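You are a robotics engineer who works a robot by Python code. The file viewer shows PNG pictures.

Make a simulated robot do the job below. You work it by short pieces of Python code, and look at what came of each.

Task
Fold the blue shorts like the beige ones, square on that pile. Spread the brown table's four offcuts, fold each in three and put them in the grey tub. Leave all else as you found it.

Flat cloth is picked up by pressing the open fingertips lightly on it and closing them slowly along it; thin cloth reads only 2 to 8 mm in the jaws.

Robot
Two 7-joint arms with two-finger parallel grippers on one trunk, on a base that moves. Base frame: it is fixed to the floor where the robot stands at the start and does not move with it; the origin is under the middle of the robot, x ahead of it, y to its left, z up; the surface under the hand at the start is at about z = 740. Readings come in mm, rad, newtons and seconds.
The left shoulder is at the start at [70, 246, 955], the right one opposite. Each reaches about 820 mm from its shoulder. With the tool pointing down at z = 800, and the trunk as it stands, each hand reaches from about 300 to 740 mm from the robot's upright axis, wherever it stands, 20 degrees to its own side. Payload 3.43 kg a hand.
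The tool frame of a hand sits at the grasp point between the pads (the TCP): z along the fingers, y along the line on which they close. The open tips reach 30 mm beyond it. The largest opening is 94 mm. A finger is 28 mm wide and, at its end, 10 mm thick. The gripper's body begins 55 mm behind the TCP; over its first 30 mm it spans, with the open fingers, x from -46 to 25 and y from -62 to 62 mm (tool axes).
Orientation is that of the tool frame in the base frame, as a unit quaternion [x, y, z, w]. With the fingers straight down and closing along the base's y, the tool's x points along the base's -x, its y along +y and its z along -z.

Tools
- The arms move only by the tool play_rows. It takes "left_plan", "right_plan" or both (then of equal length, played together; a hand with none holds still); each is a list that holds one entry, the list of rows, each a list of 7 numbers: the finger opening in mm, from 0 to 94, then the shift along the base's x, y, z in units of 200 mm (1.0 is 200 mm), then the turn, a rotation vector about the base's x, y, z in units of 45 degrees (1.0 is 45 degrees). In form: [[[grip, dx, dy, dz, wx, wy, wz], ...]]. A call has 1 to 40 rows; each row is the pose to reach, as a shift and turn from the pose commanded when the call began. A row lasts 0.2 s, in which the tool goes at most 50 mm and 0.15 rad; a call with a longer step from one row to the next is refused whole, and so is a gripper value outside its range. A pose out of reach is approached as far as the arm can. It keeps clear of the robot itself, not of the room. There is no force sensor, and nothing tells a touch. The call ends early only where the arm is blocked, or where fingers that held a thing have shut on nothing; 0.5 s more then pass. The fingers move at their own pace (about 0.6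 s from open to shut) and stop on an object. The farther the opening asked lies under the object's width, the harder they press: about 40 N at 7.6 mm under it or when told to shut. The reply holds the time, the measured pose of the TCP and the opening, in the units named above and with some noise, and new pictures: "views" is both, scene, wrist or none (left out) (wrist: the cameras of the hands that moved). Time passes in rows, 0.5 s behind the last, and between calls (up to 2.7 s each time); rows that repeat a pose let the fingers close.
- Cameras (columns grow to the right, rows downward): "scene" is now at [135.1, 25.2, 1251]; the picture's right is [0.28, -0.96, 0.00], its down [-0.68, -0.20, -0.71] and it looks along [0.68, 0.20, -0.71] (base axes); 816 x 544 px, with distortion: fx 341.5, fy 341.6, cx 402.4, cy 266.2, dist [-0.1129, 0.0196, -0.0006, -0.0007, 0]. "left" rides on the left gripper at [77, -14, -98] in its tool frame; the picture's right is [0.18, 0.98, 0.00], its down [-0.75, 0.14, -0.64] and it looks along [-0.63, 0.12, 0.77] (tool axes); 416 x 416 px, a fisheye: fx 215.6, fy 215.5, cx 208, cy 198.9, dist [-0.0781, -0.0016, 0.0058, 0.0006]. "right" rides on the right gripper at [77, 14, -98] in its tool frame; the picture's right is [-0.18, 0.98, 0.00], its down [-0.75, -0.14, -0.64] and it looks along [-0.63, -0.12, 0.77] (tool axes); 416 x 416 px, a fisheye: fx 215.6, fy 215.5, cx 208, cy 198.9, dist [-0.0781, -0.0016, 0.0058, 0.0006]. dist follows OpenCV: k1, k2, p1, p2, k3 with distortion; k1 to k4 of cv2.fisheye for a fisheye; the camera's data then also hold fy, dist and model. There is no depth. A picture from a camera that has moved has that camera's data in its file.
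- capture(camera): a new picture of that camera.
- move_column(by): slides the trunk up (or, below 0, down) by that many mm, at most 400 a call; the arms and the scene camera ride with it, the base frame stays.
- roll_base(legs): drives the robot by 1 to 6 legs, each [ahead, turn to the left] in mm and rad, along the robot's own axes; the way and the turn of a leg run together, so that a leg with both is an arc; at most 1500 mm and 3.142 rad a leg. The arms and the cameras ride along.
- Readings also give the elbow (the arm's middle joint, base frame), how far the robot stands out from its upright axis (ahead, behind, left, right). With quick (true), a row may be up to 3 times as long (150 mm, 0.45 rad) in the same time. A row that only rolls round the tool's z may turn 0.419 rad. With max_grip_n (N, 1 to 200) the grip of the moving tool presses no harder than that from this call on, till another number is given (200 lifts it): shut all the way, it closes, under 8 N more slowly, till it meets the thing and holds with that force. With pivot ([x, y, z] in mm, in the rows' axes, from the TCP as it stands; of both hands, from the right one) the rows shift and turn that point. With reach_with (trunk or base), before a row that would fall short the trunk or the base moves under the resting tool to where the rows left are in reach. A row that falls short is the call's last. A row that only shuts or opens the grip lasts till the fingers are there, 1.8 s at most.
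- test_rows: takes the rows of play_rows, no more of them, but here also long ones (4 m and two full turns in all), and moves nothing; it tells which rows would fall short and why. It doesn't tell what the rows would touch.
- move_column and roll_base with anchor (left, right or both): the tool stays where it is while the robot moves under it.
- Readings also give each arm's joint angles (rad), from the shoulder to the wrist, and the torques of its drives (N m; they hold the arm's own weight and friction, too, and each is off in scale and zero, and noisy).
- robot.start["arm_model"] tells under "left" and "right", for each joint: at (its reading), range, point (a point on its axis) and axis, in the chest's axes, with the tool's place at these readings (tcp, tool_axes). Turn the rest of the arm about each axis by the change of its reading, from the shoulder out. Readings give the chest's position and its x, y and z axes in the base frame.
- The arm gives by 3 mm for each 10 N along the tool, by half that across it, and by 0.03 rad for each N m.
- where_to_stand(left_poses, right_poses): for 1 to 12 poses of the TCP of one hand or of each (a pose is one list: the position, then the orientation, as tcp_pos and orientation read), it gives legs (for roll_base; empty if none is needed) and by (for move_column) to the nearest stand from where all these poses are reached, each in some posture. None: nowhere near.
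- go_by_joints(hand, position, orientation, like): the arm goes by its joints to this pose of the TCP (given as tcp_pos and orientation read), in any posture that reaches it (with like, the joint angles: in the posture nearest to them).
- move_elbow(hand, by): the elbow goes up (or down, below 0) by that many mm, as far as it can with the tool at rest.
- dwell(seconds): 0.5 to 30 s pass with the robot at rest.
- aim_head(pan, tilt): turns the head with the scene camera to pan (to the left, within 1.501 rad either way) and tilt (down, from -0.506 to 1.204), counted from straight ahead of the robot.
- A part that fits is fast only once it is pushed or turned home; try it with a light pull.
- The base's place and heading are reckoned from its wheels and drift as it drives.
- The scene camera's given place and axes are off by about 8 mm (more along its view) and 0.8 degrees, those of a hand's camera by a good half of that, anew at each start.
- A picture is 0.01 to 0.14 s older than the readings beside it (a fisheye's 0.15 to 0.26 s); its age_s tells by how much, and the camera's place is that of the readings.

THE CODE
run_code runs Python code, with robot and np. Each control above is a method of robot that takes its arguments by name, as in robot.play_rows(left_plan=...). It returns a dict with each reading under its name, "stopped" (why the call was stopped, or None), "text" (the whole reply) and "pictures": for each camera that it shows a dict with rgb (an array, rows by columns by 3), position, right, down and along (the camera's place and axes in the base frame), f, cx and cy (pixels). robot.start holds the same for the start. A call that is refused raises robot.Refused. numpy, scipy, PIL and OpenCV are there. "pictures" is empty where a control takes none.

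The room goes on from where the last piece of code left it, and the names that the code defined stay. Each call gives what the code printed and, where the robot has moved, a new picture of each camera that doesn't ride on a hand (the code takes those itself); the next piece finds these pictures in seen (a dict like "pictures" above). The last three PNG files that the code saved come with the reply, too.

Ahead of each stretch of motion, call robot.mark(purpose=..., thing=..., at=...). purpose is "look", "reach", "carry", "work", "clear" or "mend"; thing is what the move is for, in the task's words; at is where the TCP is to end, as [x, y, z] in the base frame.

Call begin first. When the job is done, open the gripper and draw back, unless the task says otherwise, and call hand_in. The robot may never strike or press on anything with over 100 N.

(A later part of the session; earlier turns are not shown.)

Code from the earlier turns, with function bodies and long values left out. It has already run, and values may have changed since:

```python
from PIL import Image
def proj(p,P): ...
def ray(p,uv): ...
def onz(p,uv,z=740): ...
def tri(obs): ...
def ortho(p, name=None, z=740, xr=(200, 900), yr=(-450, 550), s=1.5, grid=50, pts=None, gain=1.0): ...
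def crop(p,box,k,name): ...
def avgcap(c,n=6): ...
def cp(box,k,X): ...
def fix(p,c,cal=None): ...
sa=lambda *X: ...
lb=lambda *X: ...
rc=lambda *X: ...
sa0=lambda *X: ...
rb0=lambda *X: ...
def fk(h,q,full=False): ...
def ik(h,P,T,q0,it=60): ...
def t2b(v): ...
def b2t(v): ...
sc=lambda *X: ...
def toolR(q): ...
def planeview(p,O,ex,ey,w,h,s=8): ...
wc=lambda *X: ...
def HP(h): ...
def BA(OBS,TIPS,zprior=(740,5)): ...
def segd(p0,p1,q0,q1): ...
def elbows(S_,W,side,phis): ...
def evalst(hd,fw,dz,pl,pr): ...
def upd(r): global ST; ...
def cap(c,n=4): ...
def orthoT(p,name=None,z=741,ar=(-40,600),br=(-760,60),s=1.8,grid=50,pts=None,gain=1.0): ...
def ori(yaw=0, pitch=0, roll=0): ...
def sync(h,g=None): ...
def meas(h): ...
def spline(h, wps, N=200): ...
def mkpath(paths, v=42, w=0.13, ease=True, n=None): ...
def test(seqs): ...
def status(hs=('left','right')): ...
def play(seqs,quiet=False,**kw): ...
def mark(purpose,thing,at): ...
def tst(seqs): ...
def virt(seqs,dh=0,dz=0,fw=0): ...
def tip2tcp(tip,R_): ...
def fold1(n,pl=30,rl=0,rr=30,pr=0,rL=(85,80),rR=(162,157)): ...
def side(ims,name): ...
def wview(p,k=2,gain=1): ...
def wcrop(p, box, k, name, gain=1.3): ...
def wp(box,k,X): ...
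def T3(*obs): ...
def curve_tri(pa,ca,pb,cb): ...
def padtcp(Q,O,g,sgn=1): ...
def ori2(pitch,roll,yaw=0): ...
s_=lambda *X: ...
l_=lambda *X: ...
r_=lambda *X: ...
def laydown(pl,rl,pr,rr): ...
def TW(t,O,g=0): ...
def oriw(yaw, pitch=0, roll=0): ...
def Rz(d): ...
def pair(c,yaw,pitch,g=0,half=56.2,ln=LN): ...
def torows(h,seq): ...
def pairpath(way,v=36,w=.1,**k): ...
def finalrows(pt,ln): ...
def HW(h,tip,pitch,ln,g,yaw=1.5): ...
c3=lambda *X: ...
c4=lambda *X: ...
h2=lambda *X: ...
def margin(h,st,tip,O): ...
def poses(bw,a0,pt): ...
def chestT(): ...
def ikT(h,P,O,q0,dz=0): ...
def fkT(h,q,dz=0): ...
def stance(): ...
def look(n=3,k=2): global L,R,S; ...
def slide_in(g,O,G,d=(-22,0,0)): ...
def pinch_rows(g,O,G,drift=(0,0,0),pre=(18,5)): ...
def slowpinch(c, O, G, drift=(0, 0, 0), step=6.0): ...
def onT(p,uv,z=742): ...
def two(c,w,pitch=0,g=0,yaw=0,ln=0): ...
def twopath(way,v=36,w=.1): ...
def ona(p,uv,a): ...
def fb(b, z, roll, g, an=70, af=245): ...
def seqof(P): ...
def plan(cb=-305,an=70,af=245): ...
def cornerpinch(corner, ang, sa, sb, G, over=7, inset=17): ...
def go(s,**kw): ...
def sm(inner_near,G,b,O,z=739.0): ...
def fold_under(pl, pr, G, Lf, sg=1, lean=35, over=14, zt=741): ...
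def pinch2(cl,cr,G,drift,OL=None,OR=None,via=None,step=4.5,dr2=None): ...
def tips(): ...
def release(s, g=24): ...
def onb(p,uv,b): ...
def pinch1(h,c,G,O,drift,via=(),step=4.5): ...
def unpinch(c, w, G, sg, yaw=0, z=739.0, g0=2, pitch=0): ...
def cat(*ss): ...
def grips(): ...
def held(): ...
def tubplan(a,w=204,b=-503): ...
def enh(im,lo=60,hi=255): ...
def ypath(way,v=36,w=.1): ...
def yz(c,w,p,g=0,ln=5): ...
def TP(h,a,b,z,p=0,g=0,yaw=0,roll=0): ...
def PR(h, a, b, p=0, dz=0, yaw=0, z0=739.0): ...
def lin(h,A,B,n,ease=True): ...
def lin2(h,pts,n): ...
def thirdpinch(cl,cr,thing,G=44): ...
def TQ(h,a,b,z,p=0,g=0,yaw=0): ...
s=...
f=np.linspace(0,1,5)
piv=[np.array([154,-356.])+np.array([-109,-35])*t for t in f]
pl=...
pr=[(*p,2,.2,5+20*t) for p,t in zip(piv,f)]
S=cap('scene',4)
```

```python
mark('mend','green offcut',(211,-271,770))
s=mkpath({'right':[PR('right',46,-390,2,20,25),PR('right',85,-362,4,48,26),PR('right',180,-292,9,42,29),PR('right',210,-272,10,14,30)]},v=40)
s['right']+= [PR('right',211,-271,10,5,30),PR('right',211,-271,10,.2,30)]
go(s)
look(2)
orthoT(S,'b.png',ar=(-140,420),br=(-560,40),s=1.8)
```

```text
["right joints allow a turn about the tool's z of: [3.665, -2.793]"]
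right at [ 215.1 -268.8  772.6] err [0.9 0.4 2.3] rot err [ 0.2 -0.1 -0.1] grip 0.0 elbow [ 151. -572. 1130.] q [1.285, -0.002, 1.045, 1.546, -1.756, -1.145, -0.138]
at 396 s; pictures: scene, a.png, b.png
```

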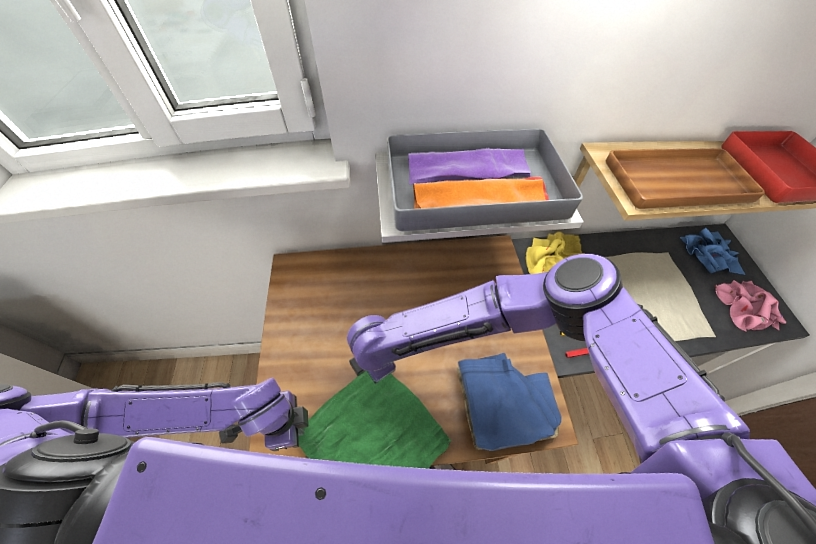

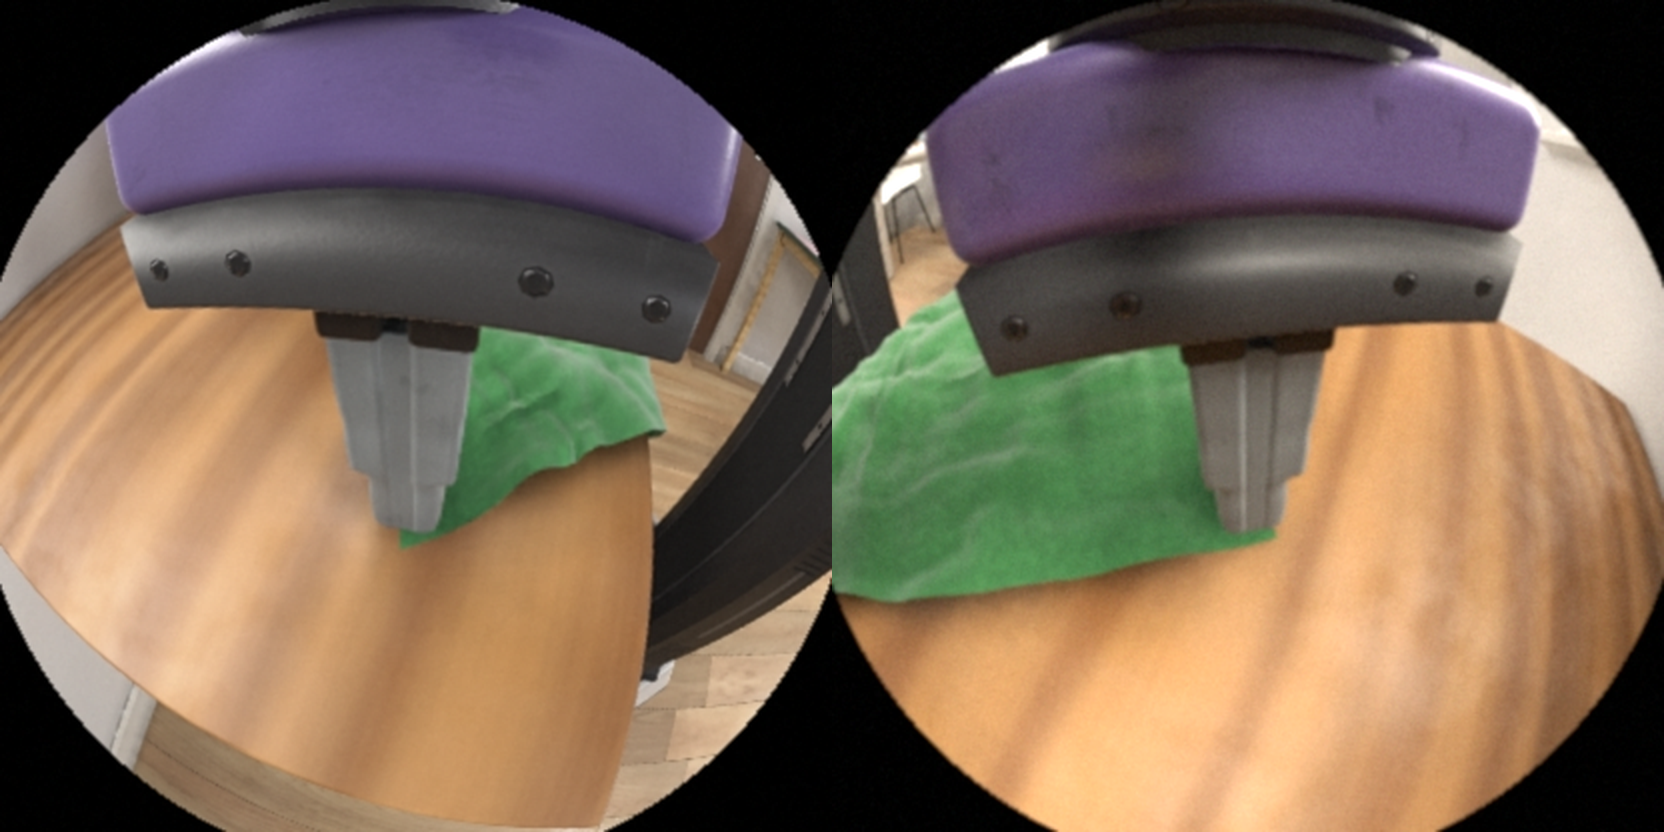

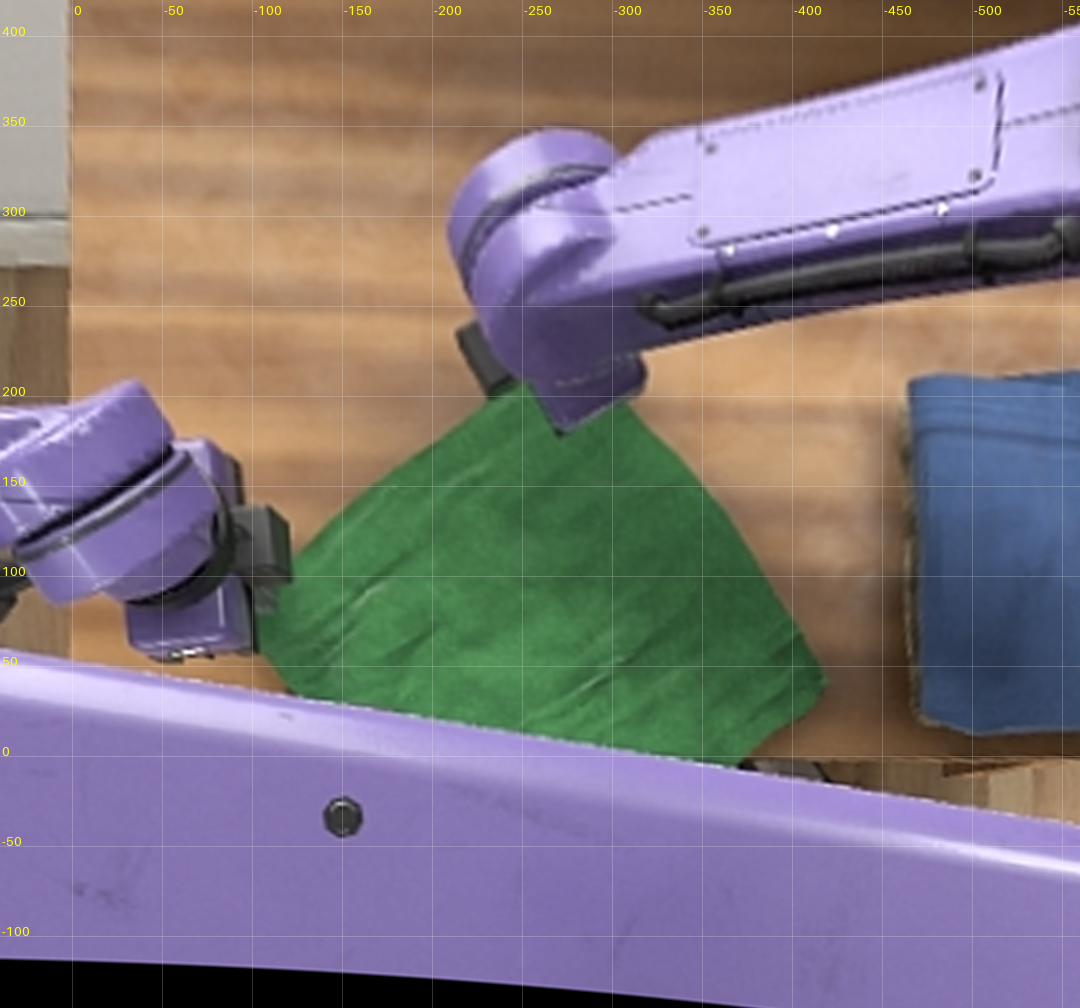

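```python
mark('mend','green offcut',(272,-96,770))
n=11
s={'left':lin2('left',[(89,-100,-2,0,6),(150,-98,2,0,9),(212,-96,6,0,11),(272,-96,10,0,12)],n),
   'right':lin2('right',[(211,-271,10,.2,30),(250,-282,13,.2,24),(283,-293,16,.2,18),(315,-301,18,.2,12)],n)}
go(s)
look(2)
orthoT(S,'b.png',ar=(-40,420),br=(-480,0),s=2.2)
```

```text
["left joints allow a turn about the tool's z of: [6.283, -0.698]", "right joints allow a turn about the tool's z of: [3.142, -2.967]"]
left at [275.9 -95.6 772. ] err [ 0.4 -0.4  1.9] rot err [-0.1 -0.   0.3] grip 0.0 elbow [  88.  159. 1099.] q [0.595, 1.101, 1.838, 1.977, 0.344, 1.36, 2.581]
right at [ 313.2 -300.5  772.8] err [-1.1  0.7  2.3] rot err [ 0.  -0.   0.2] grip 0.0 elbow [ 151. -578. 1129.] q [1.283, 0.021, 1.079, 1.344, -1.836, -1.07, -0.005]
at 399 s; pictures: scene, a.png, b.png
```

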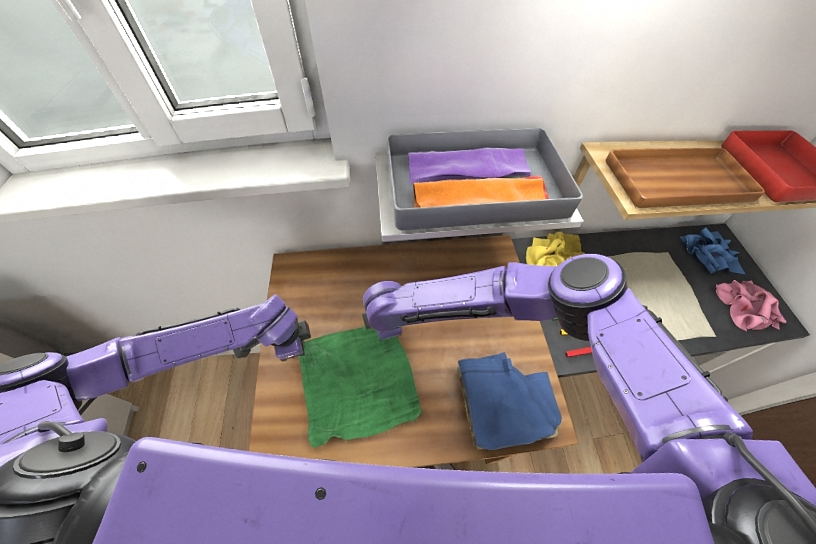

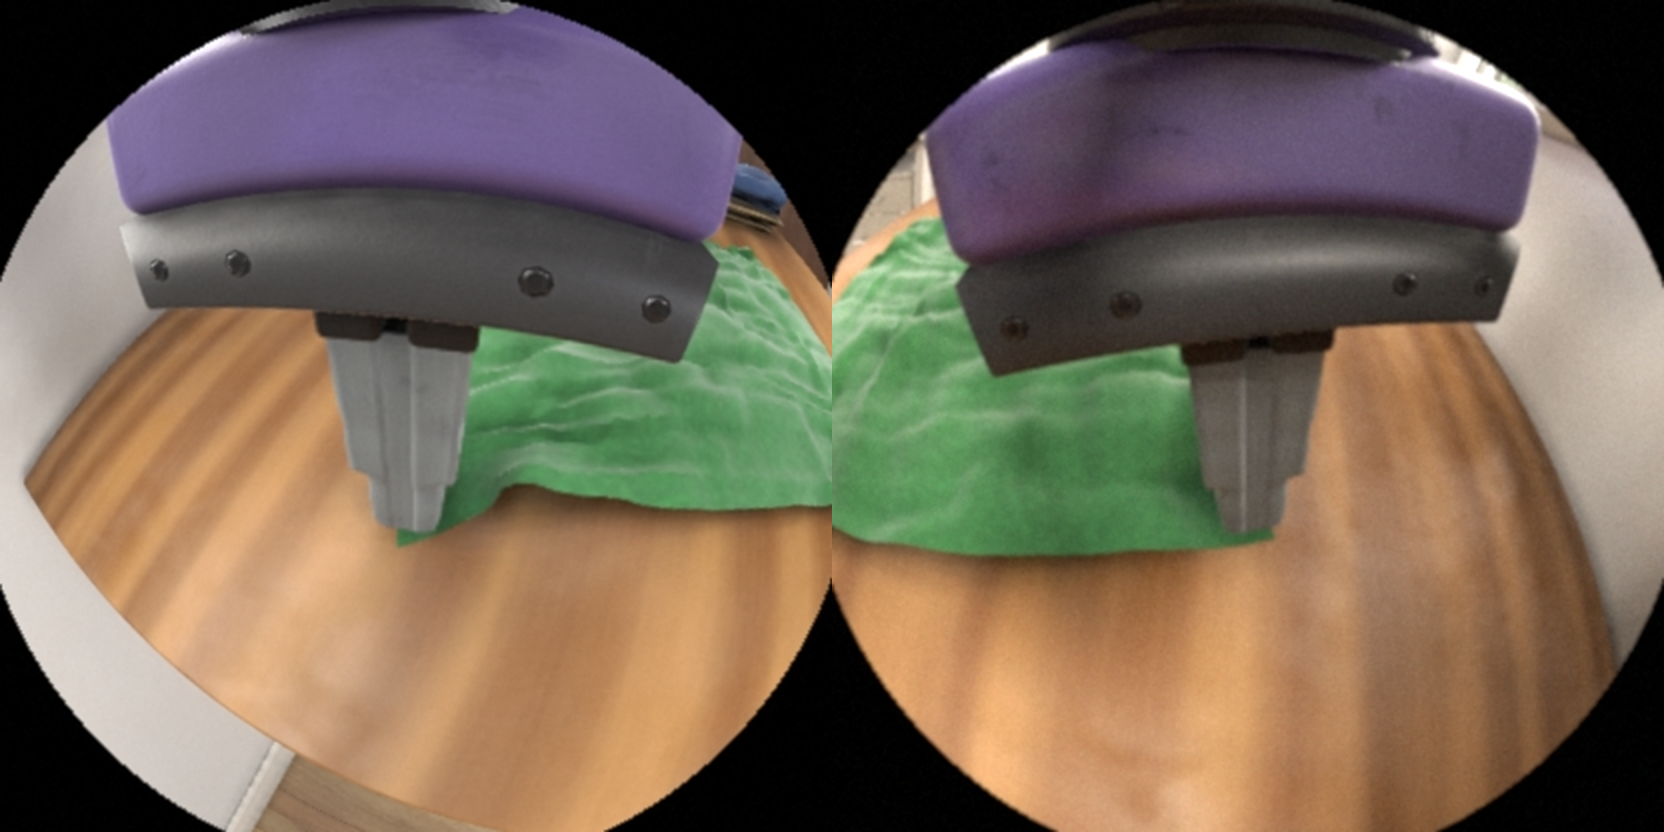

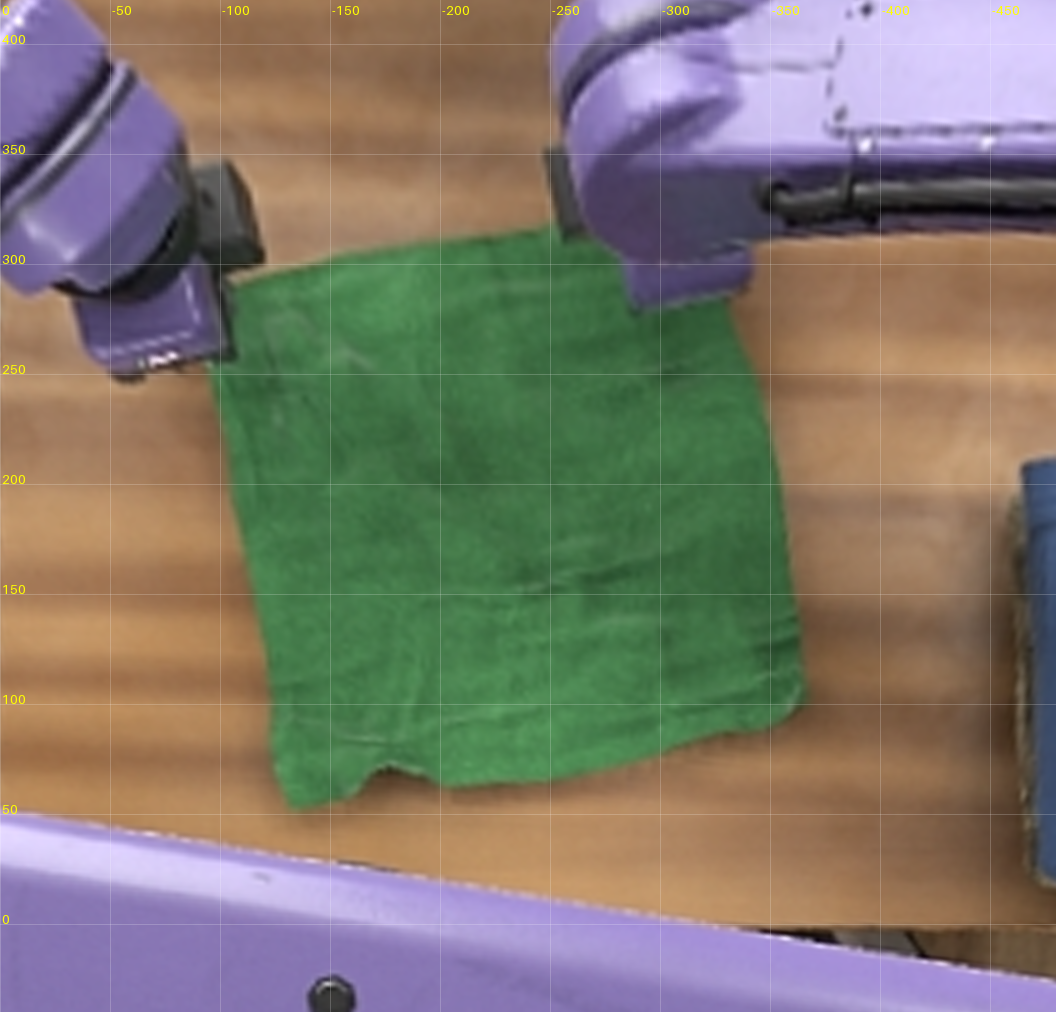

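```python
S=cap('scene',6)
orthoT(S,'b.png',ar=(20,220),br=(-400,-80),s=4.5,grid=20,gain=1.25)
L=cap('left',3);R=cap('right',3)
side([np.array(orthoT(L,None,ar=(20,340),br=(-220,-40),s=3,grid=20)),np.array(orthoT(R,None,ar=(40,360),br=(-420,-240),s=3,grid=20,gain=1.2))],'c.png') if False else None
i1=orthoT(L,None,ar=(20,340),br=(-220,-40),s=3,grid=20);i2=orthoT(R,None,ar=(40,360),br=(-420,-240),s=3,grid=20,gain=1.2)
im=Image.new('RGB',(i1.width+i2.width,i1.height));im.paste(i1,(0,0));im.paste(i2,(i1.width,0));im.save('c.png')
```

```text
at 399 s; pictures: b.png, c.png
```

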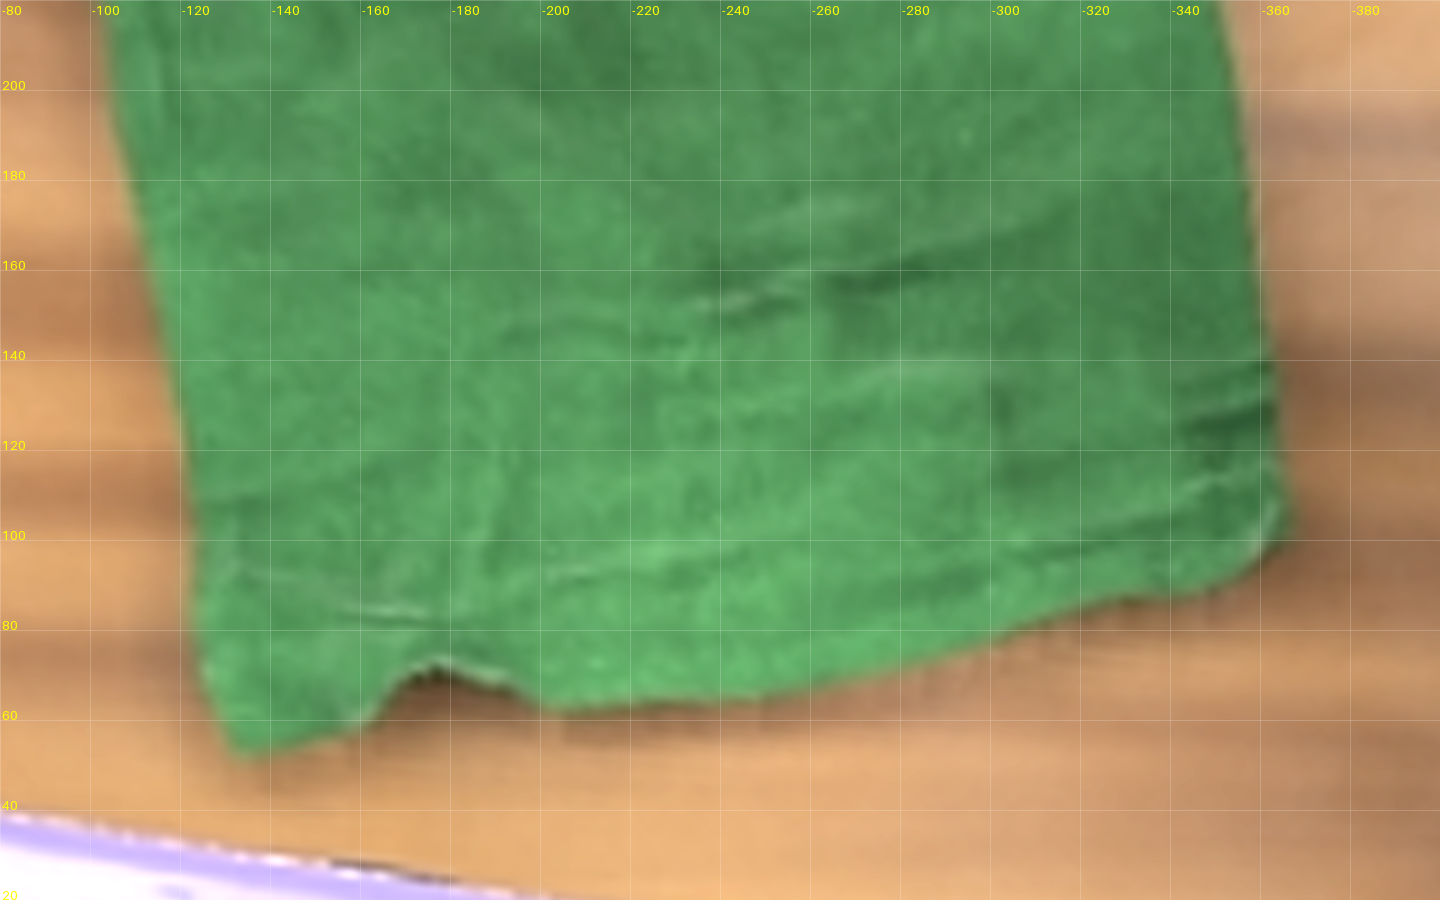

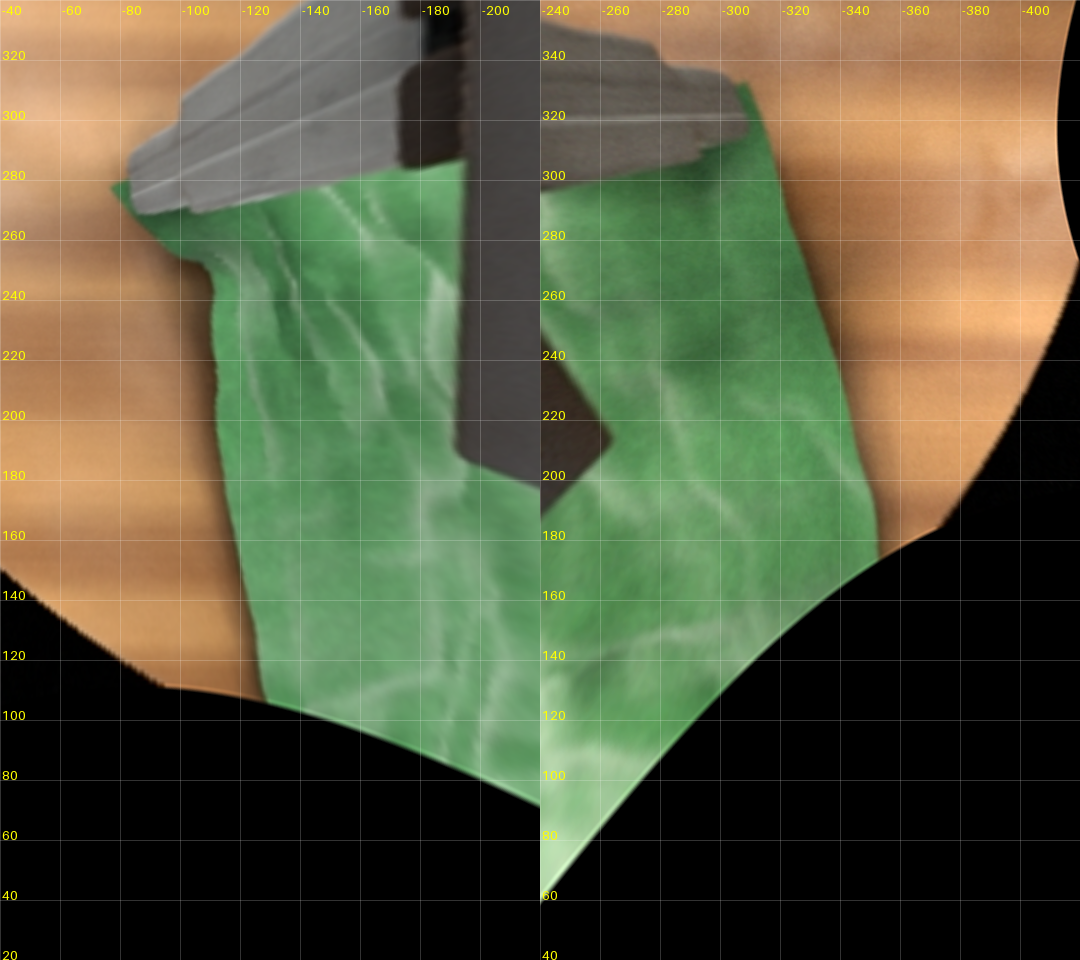

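```python
cl=np.array([124,-138.]);cr=np.array([168,-338.])
mark('reach','green offcut',(124,-138,795))
s=mkpath({'left':[PR('left',272,-96,10,16,12),TQ('left',235,-106,782,7,14,12),TQ('left',160,-128,778,2,40,12),TQ('left',*cl,763,0,44,12)],
          'right':[PR('right',315,-301,18,16,12),TQ('right',282,-310,784,13,14,12),TQ('right',205,-329,778,4,40,12),TQ('right',*cr,763,0,44,12)]},v=38)
go(s)
look(3)
orthoT(S,'b.png',ar=(-40,420),br=(-480,0),s=2.2)
i1=orthoT(L,None,ar=(10,330),br=(-240,-60),s=3,grid=20);i2=orthoT(R,None,ar=(40,360),br=(-420,-240),s=3,grid=20,gain=1.2)
im=Image.new('RGB',(i1.width+i2.width,i1.height));im.paste(i1,(0,0));im.paste(i2,(i1.width,0));im.save('c.png')
```

```text
["left joints allow a turn about the tool's z of: [6.283, -0.698]", "right joints allow a turn about the tool's z of: [2.793, -3.142]"]
left at [ 125.7 -138.4  792.7] err [ 1.7 -0.4 -0.3] rot err [0.2 0.2 0.2] grip 45.1 elbow [  68.  170. 1100.] q [0.497, 1.154, 1.716, 2.327, 0.213, 1.531, 2.779]
right at [ 168.7 -338.1  792.6] err [ 0.7 -0.1 -0.4] rot err [ 0.2  0.  -0.1] grip 45.1 elbow [ 149. -628. 1151.] q [1.365, 0.19, 1.033, 1.798, -1.587, -1.265, 0.168]
at 401 s; pictures: scene, a.png, b.png, c.png
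```

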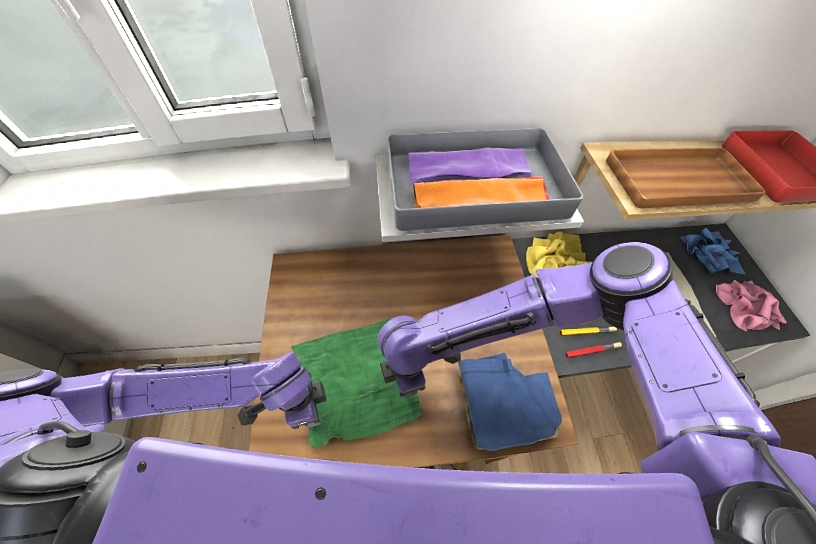

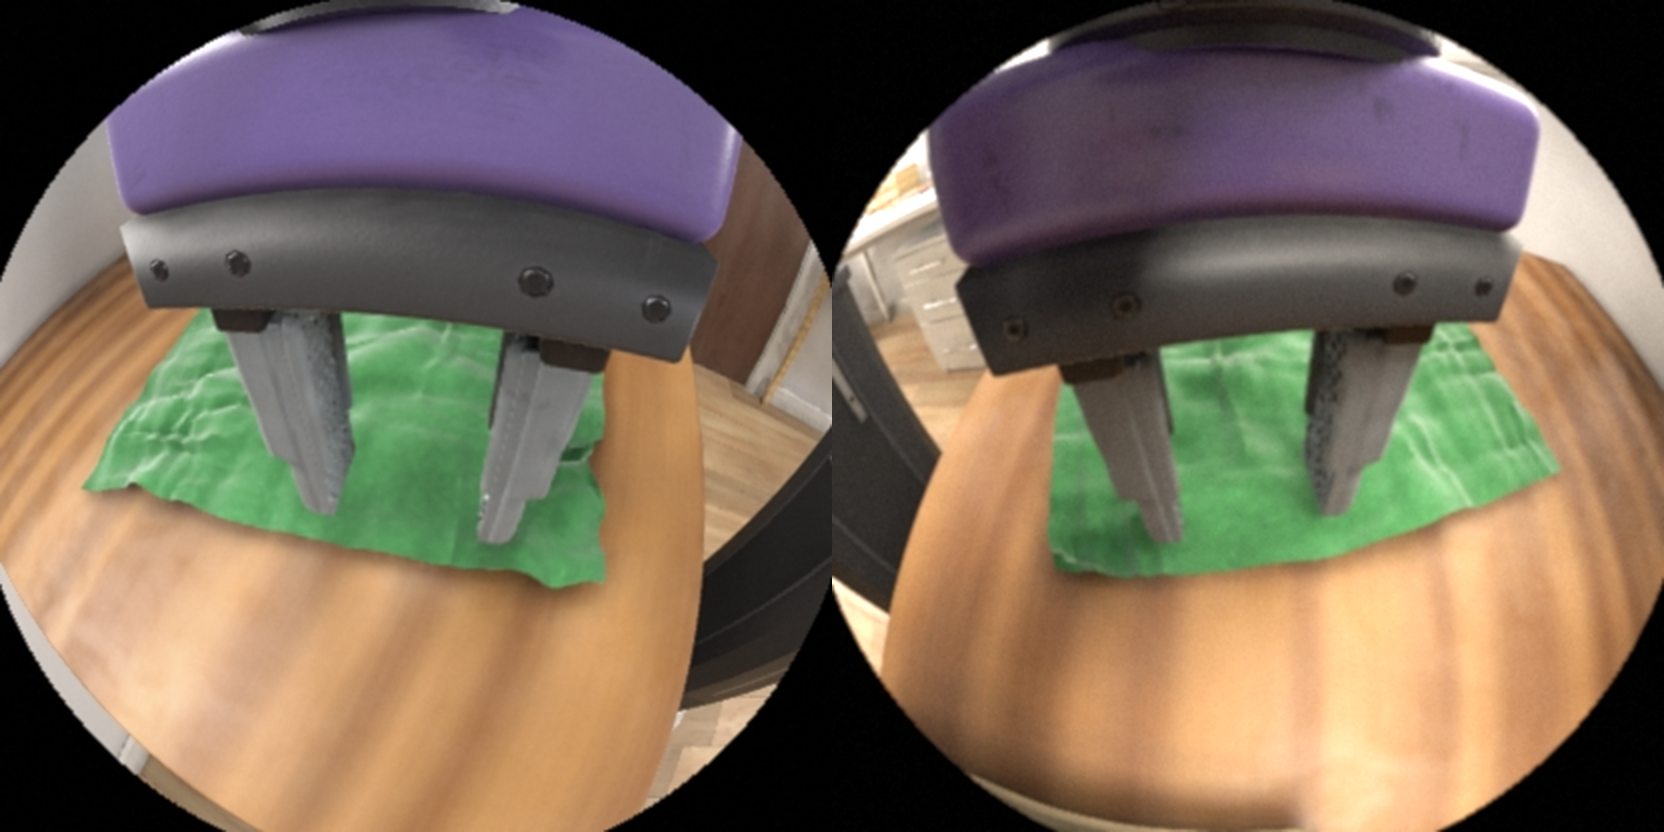

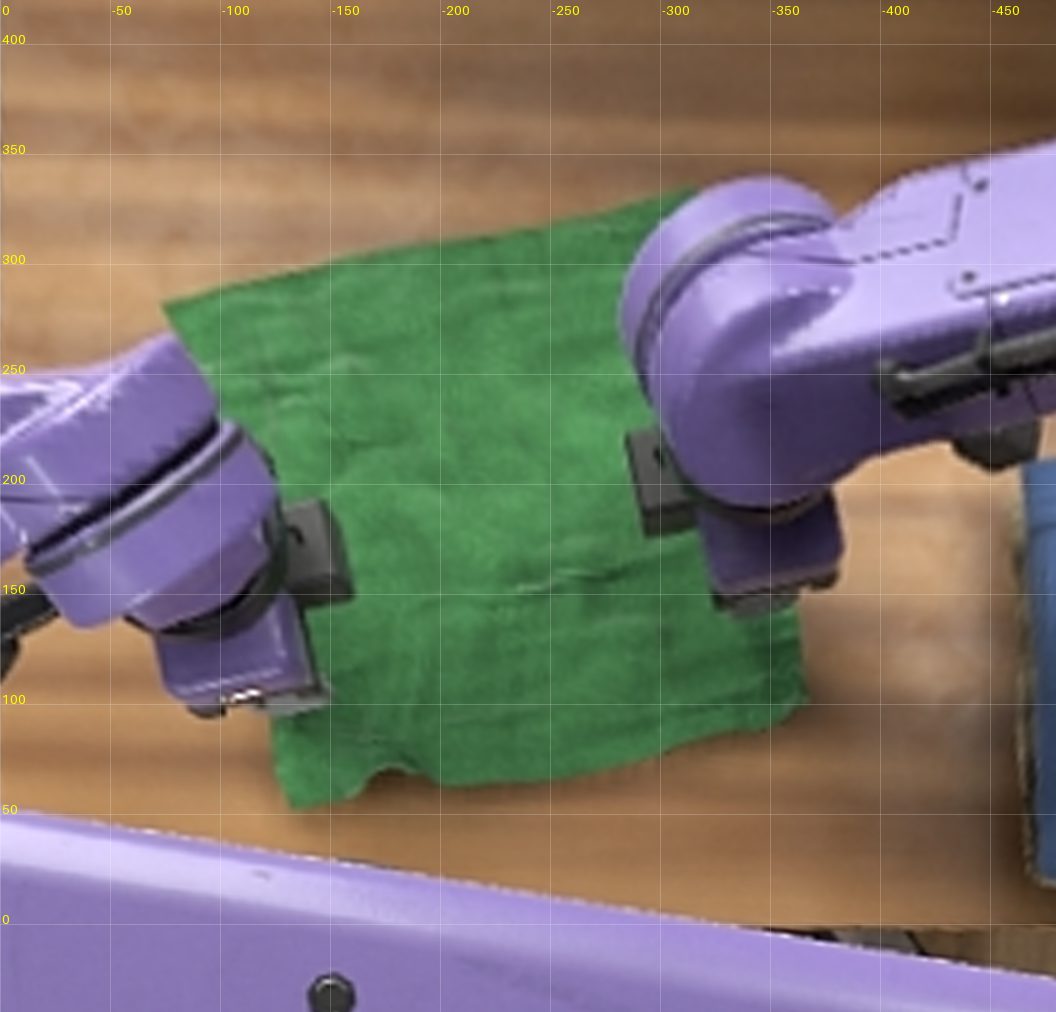

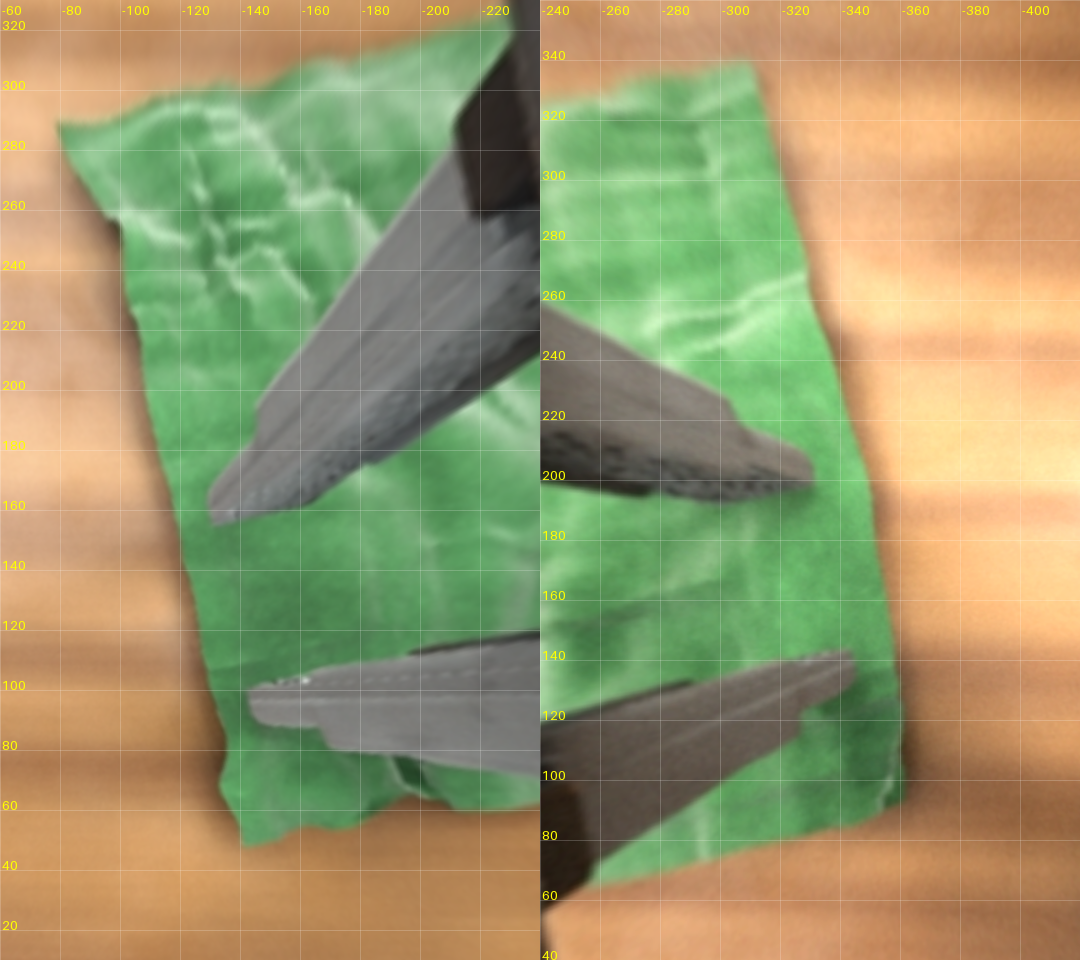

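```python
c,w,yaw=thirdpinch((129,-139),(171,-338),'green offcut');print(c,w,yaw)
look(2)
```

```text
["left joints allow a turn about the tool's z of: [6.283, -0.698]", "right joints allow a turn about the tool's z of: [2.793, -2.967]"]
left at [ 147.7 -135.6  771. ] err [-0.9 -0.7  2.2] rot err [-0.2 -0.   0. ] grip 8.5 elbow [  72.  163. 1094.] q [0.508, 1.117, 1.719, 2.213, 0.271, 1.452, 2.744]
right at [ 189.3 -333.6  771.4] err [-1.3  0.2  2.6] rot err [0.2 0.1 0. ] grip 1.9 elbow [ 147. -617. 1137.] q [1.311, 0.154, 1.038, 1.662, -1.583, -1.229, 0.072]
[8.5, 1.9]
[ 169.56890648 -234.36987903  738.8       ] 203.38387350033435 11.91767590471499
at 404 s; pictures: scene, a.png
```

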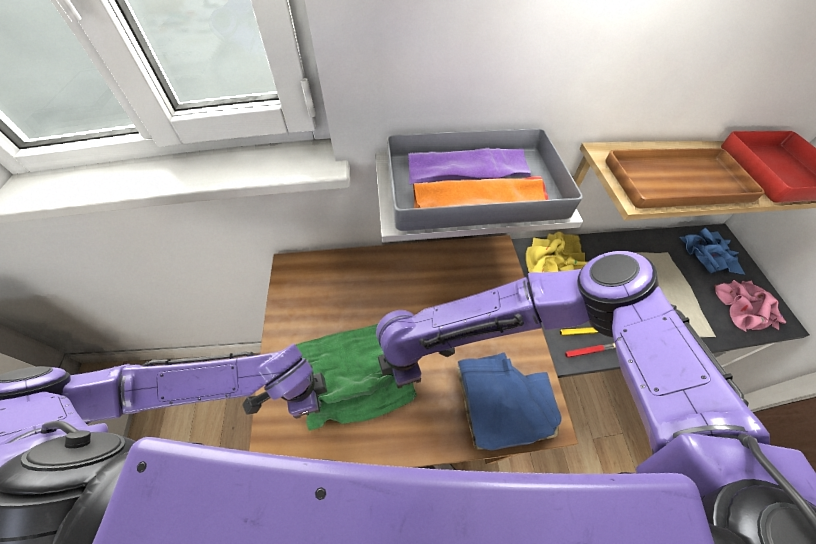

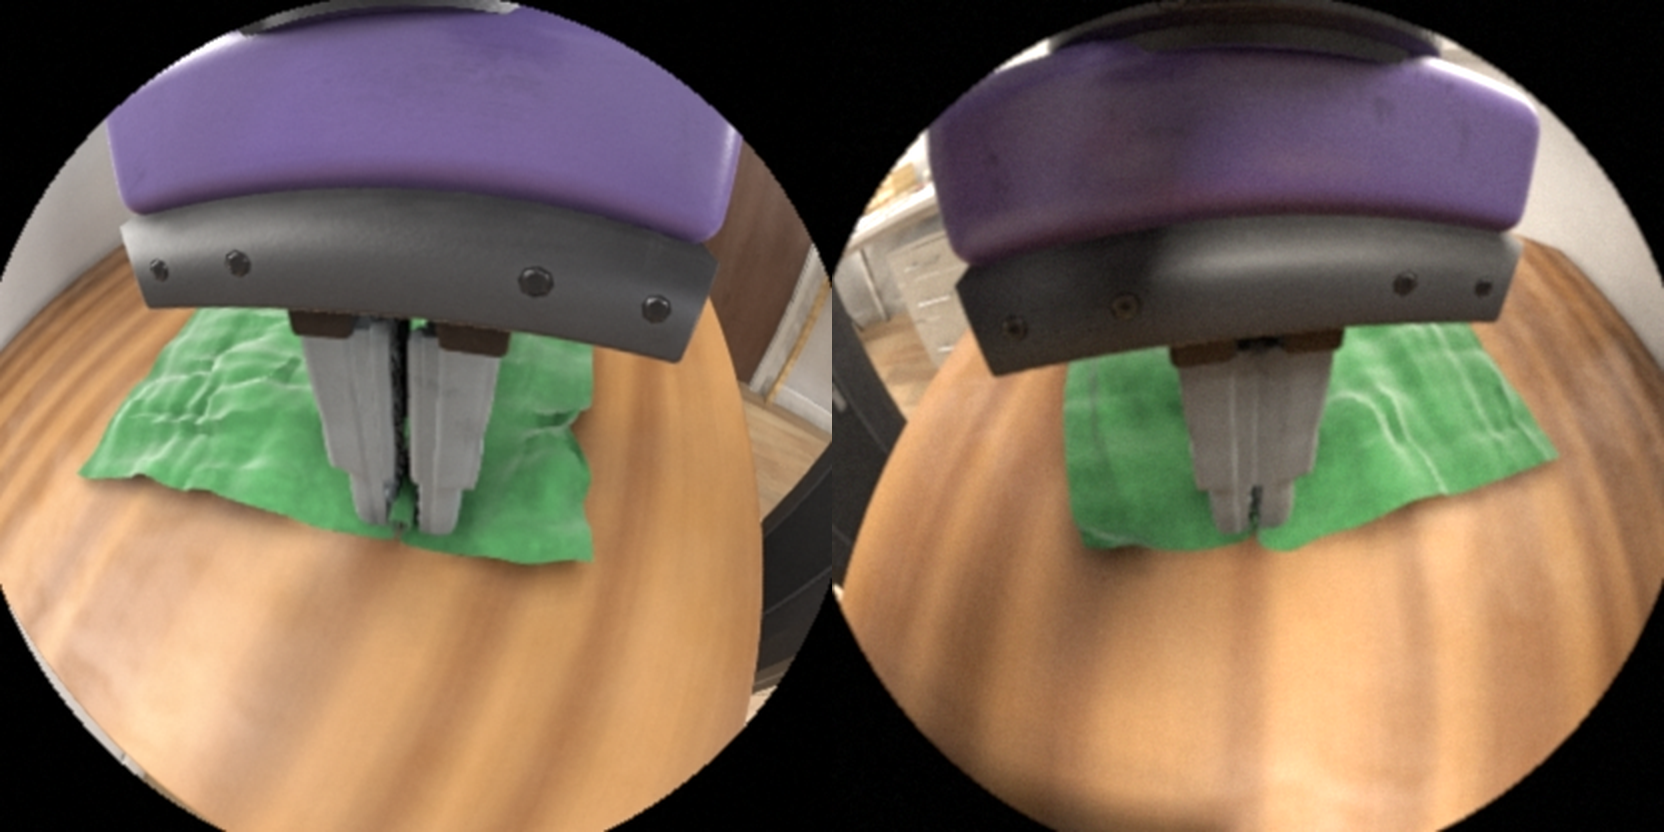

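```python
L=cap('left',5);R=cap('right',5)
a=Image.fromarray(np.array(wview(L,2))).crop((300,420,520,600)).resize((880,720),Image.LANCZOS)
b=Image.fromarray(np.array(wview(R,2,1.4))).crop((315,420,535,600)).resize((880,720),Image.LANCZOS)
im=Image.new('RGB',(1760,720));im.paste(a,(0,0));im.paste(b,(880,0));im.save('a.png')
orthoT(S,'b.png',ar=(-40,420),br=(-480,0),s=2.2)
```

```text
at 404 s; pictures: a.png, b.png
```

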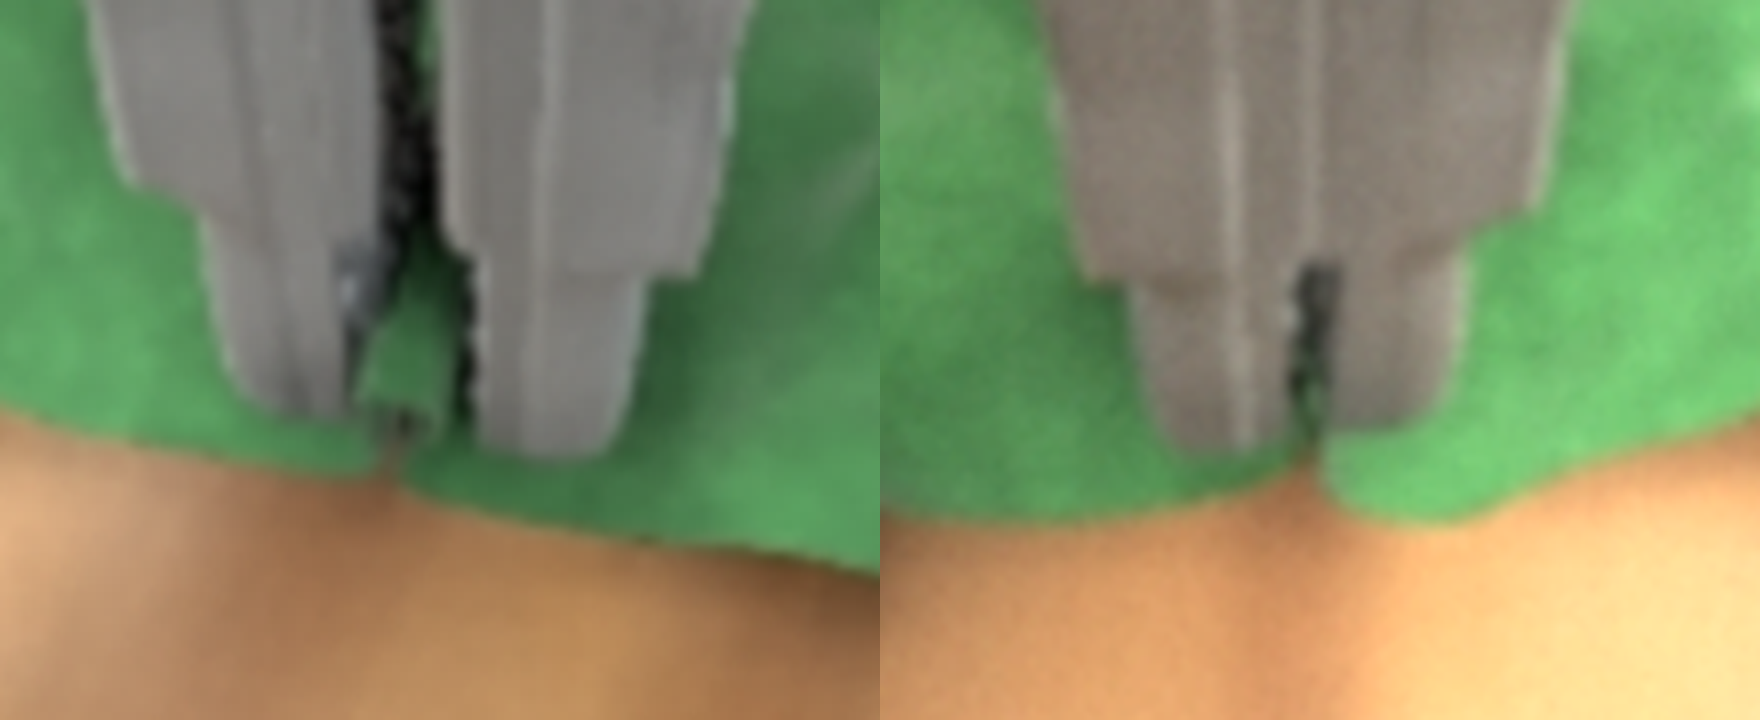

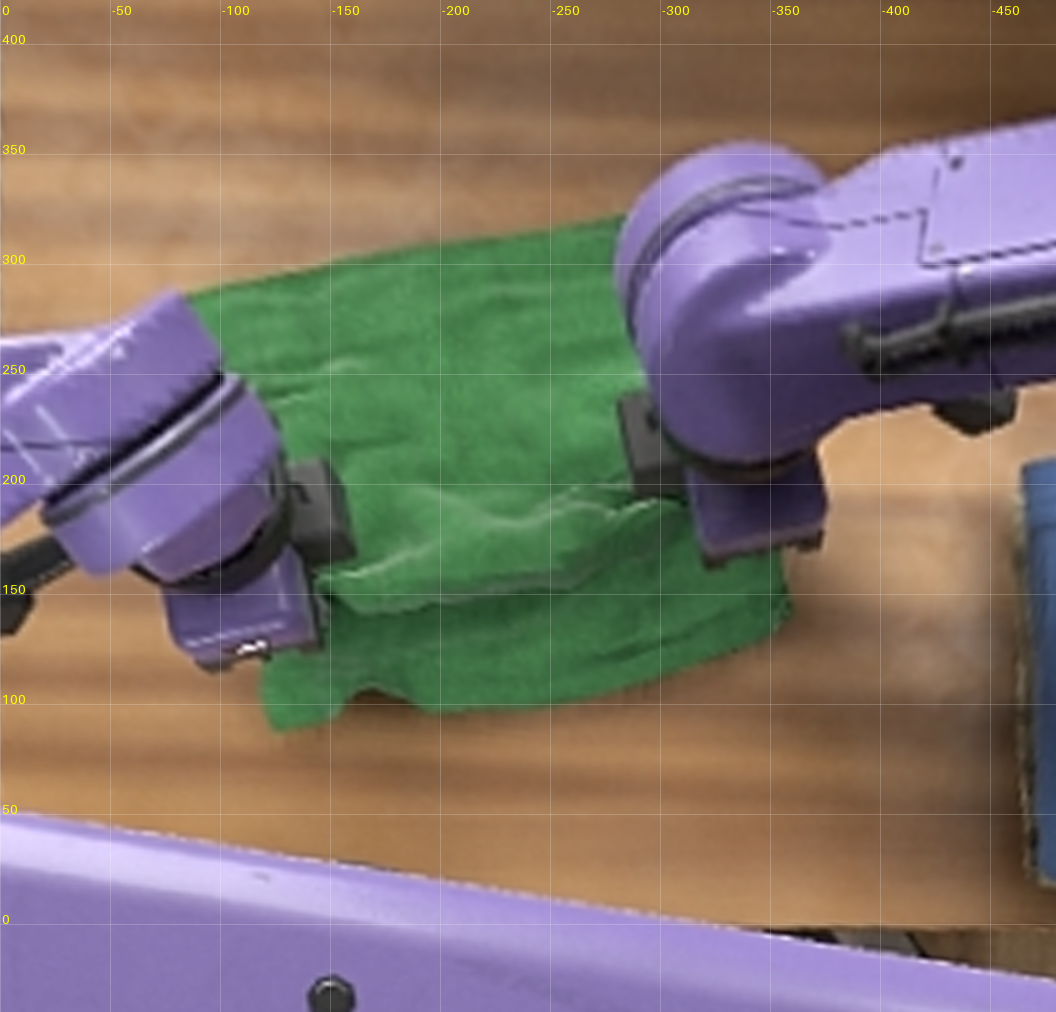

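```python
held(); w+=3
mark('carry','green offcut',(286,-462,1190))
s=twopath([(c+[6,-3,36],w-2,0,0,yaw),((205,-290,865),w,2,0,yaw*.7),((240,-345,960),w,9,0,yaw*.3),((264,-410,1060),w,18),((286,-462,1165),w,28)],v=34)
go(s);print(grips())
look(2)
crop(S,(300,80,600,330),5,'b.png')
```

```text
["left joints allow a turn about the tool's z of: [5.76, -1.047]", "right joints allow a turn about the tool's z of: [3.316, -2.967]"]
left at [ 273.  -358.5 1191.6] err [1.1 0.3 0.1] rot err [-0.   0.1  0.2] grip 8.1 elbow [ 242.  -39. 1273.] q [1.712, 0.356, 1.847, 1.984, 0.38, 2.454, 2.32]
right at [ 272.1 -565.2 1190.9] err [ 0.2 -0.  -0.6] rot err [ 0.3 -0.1  0.2] grip 1.9 elbow [ -34. -818. 1309.] q [2.176, 1.11, 1.368, 2.218, -1.044, -1.667, -0.113]
[8.1, 1.9]
at 408 s; pictures: scene, a.png, b.png
```

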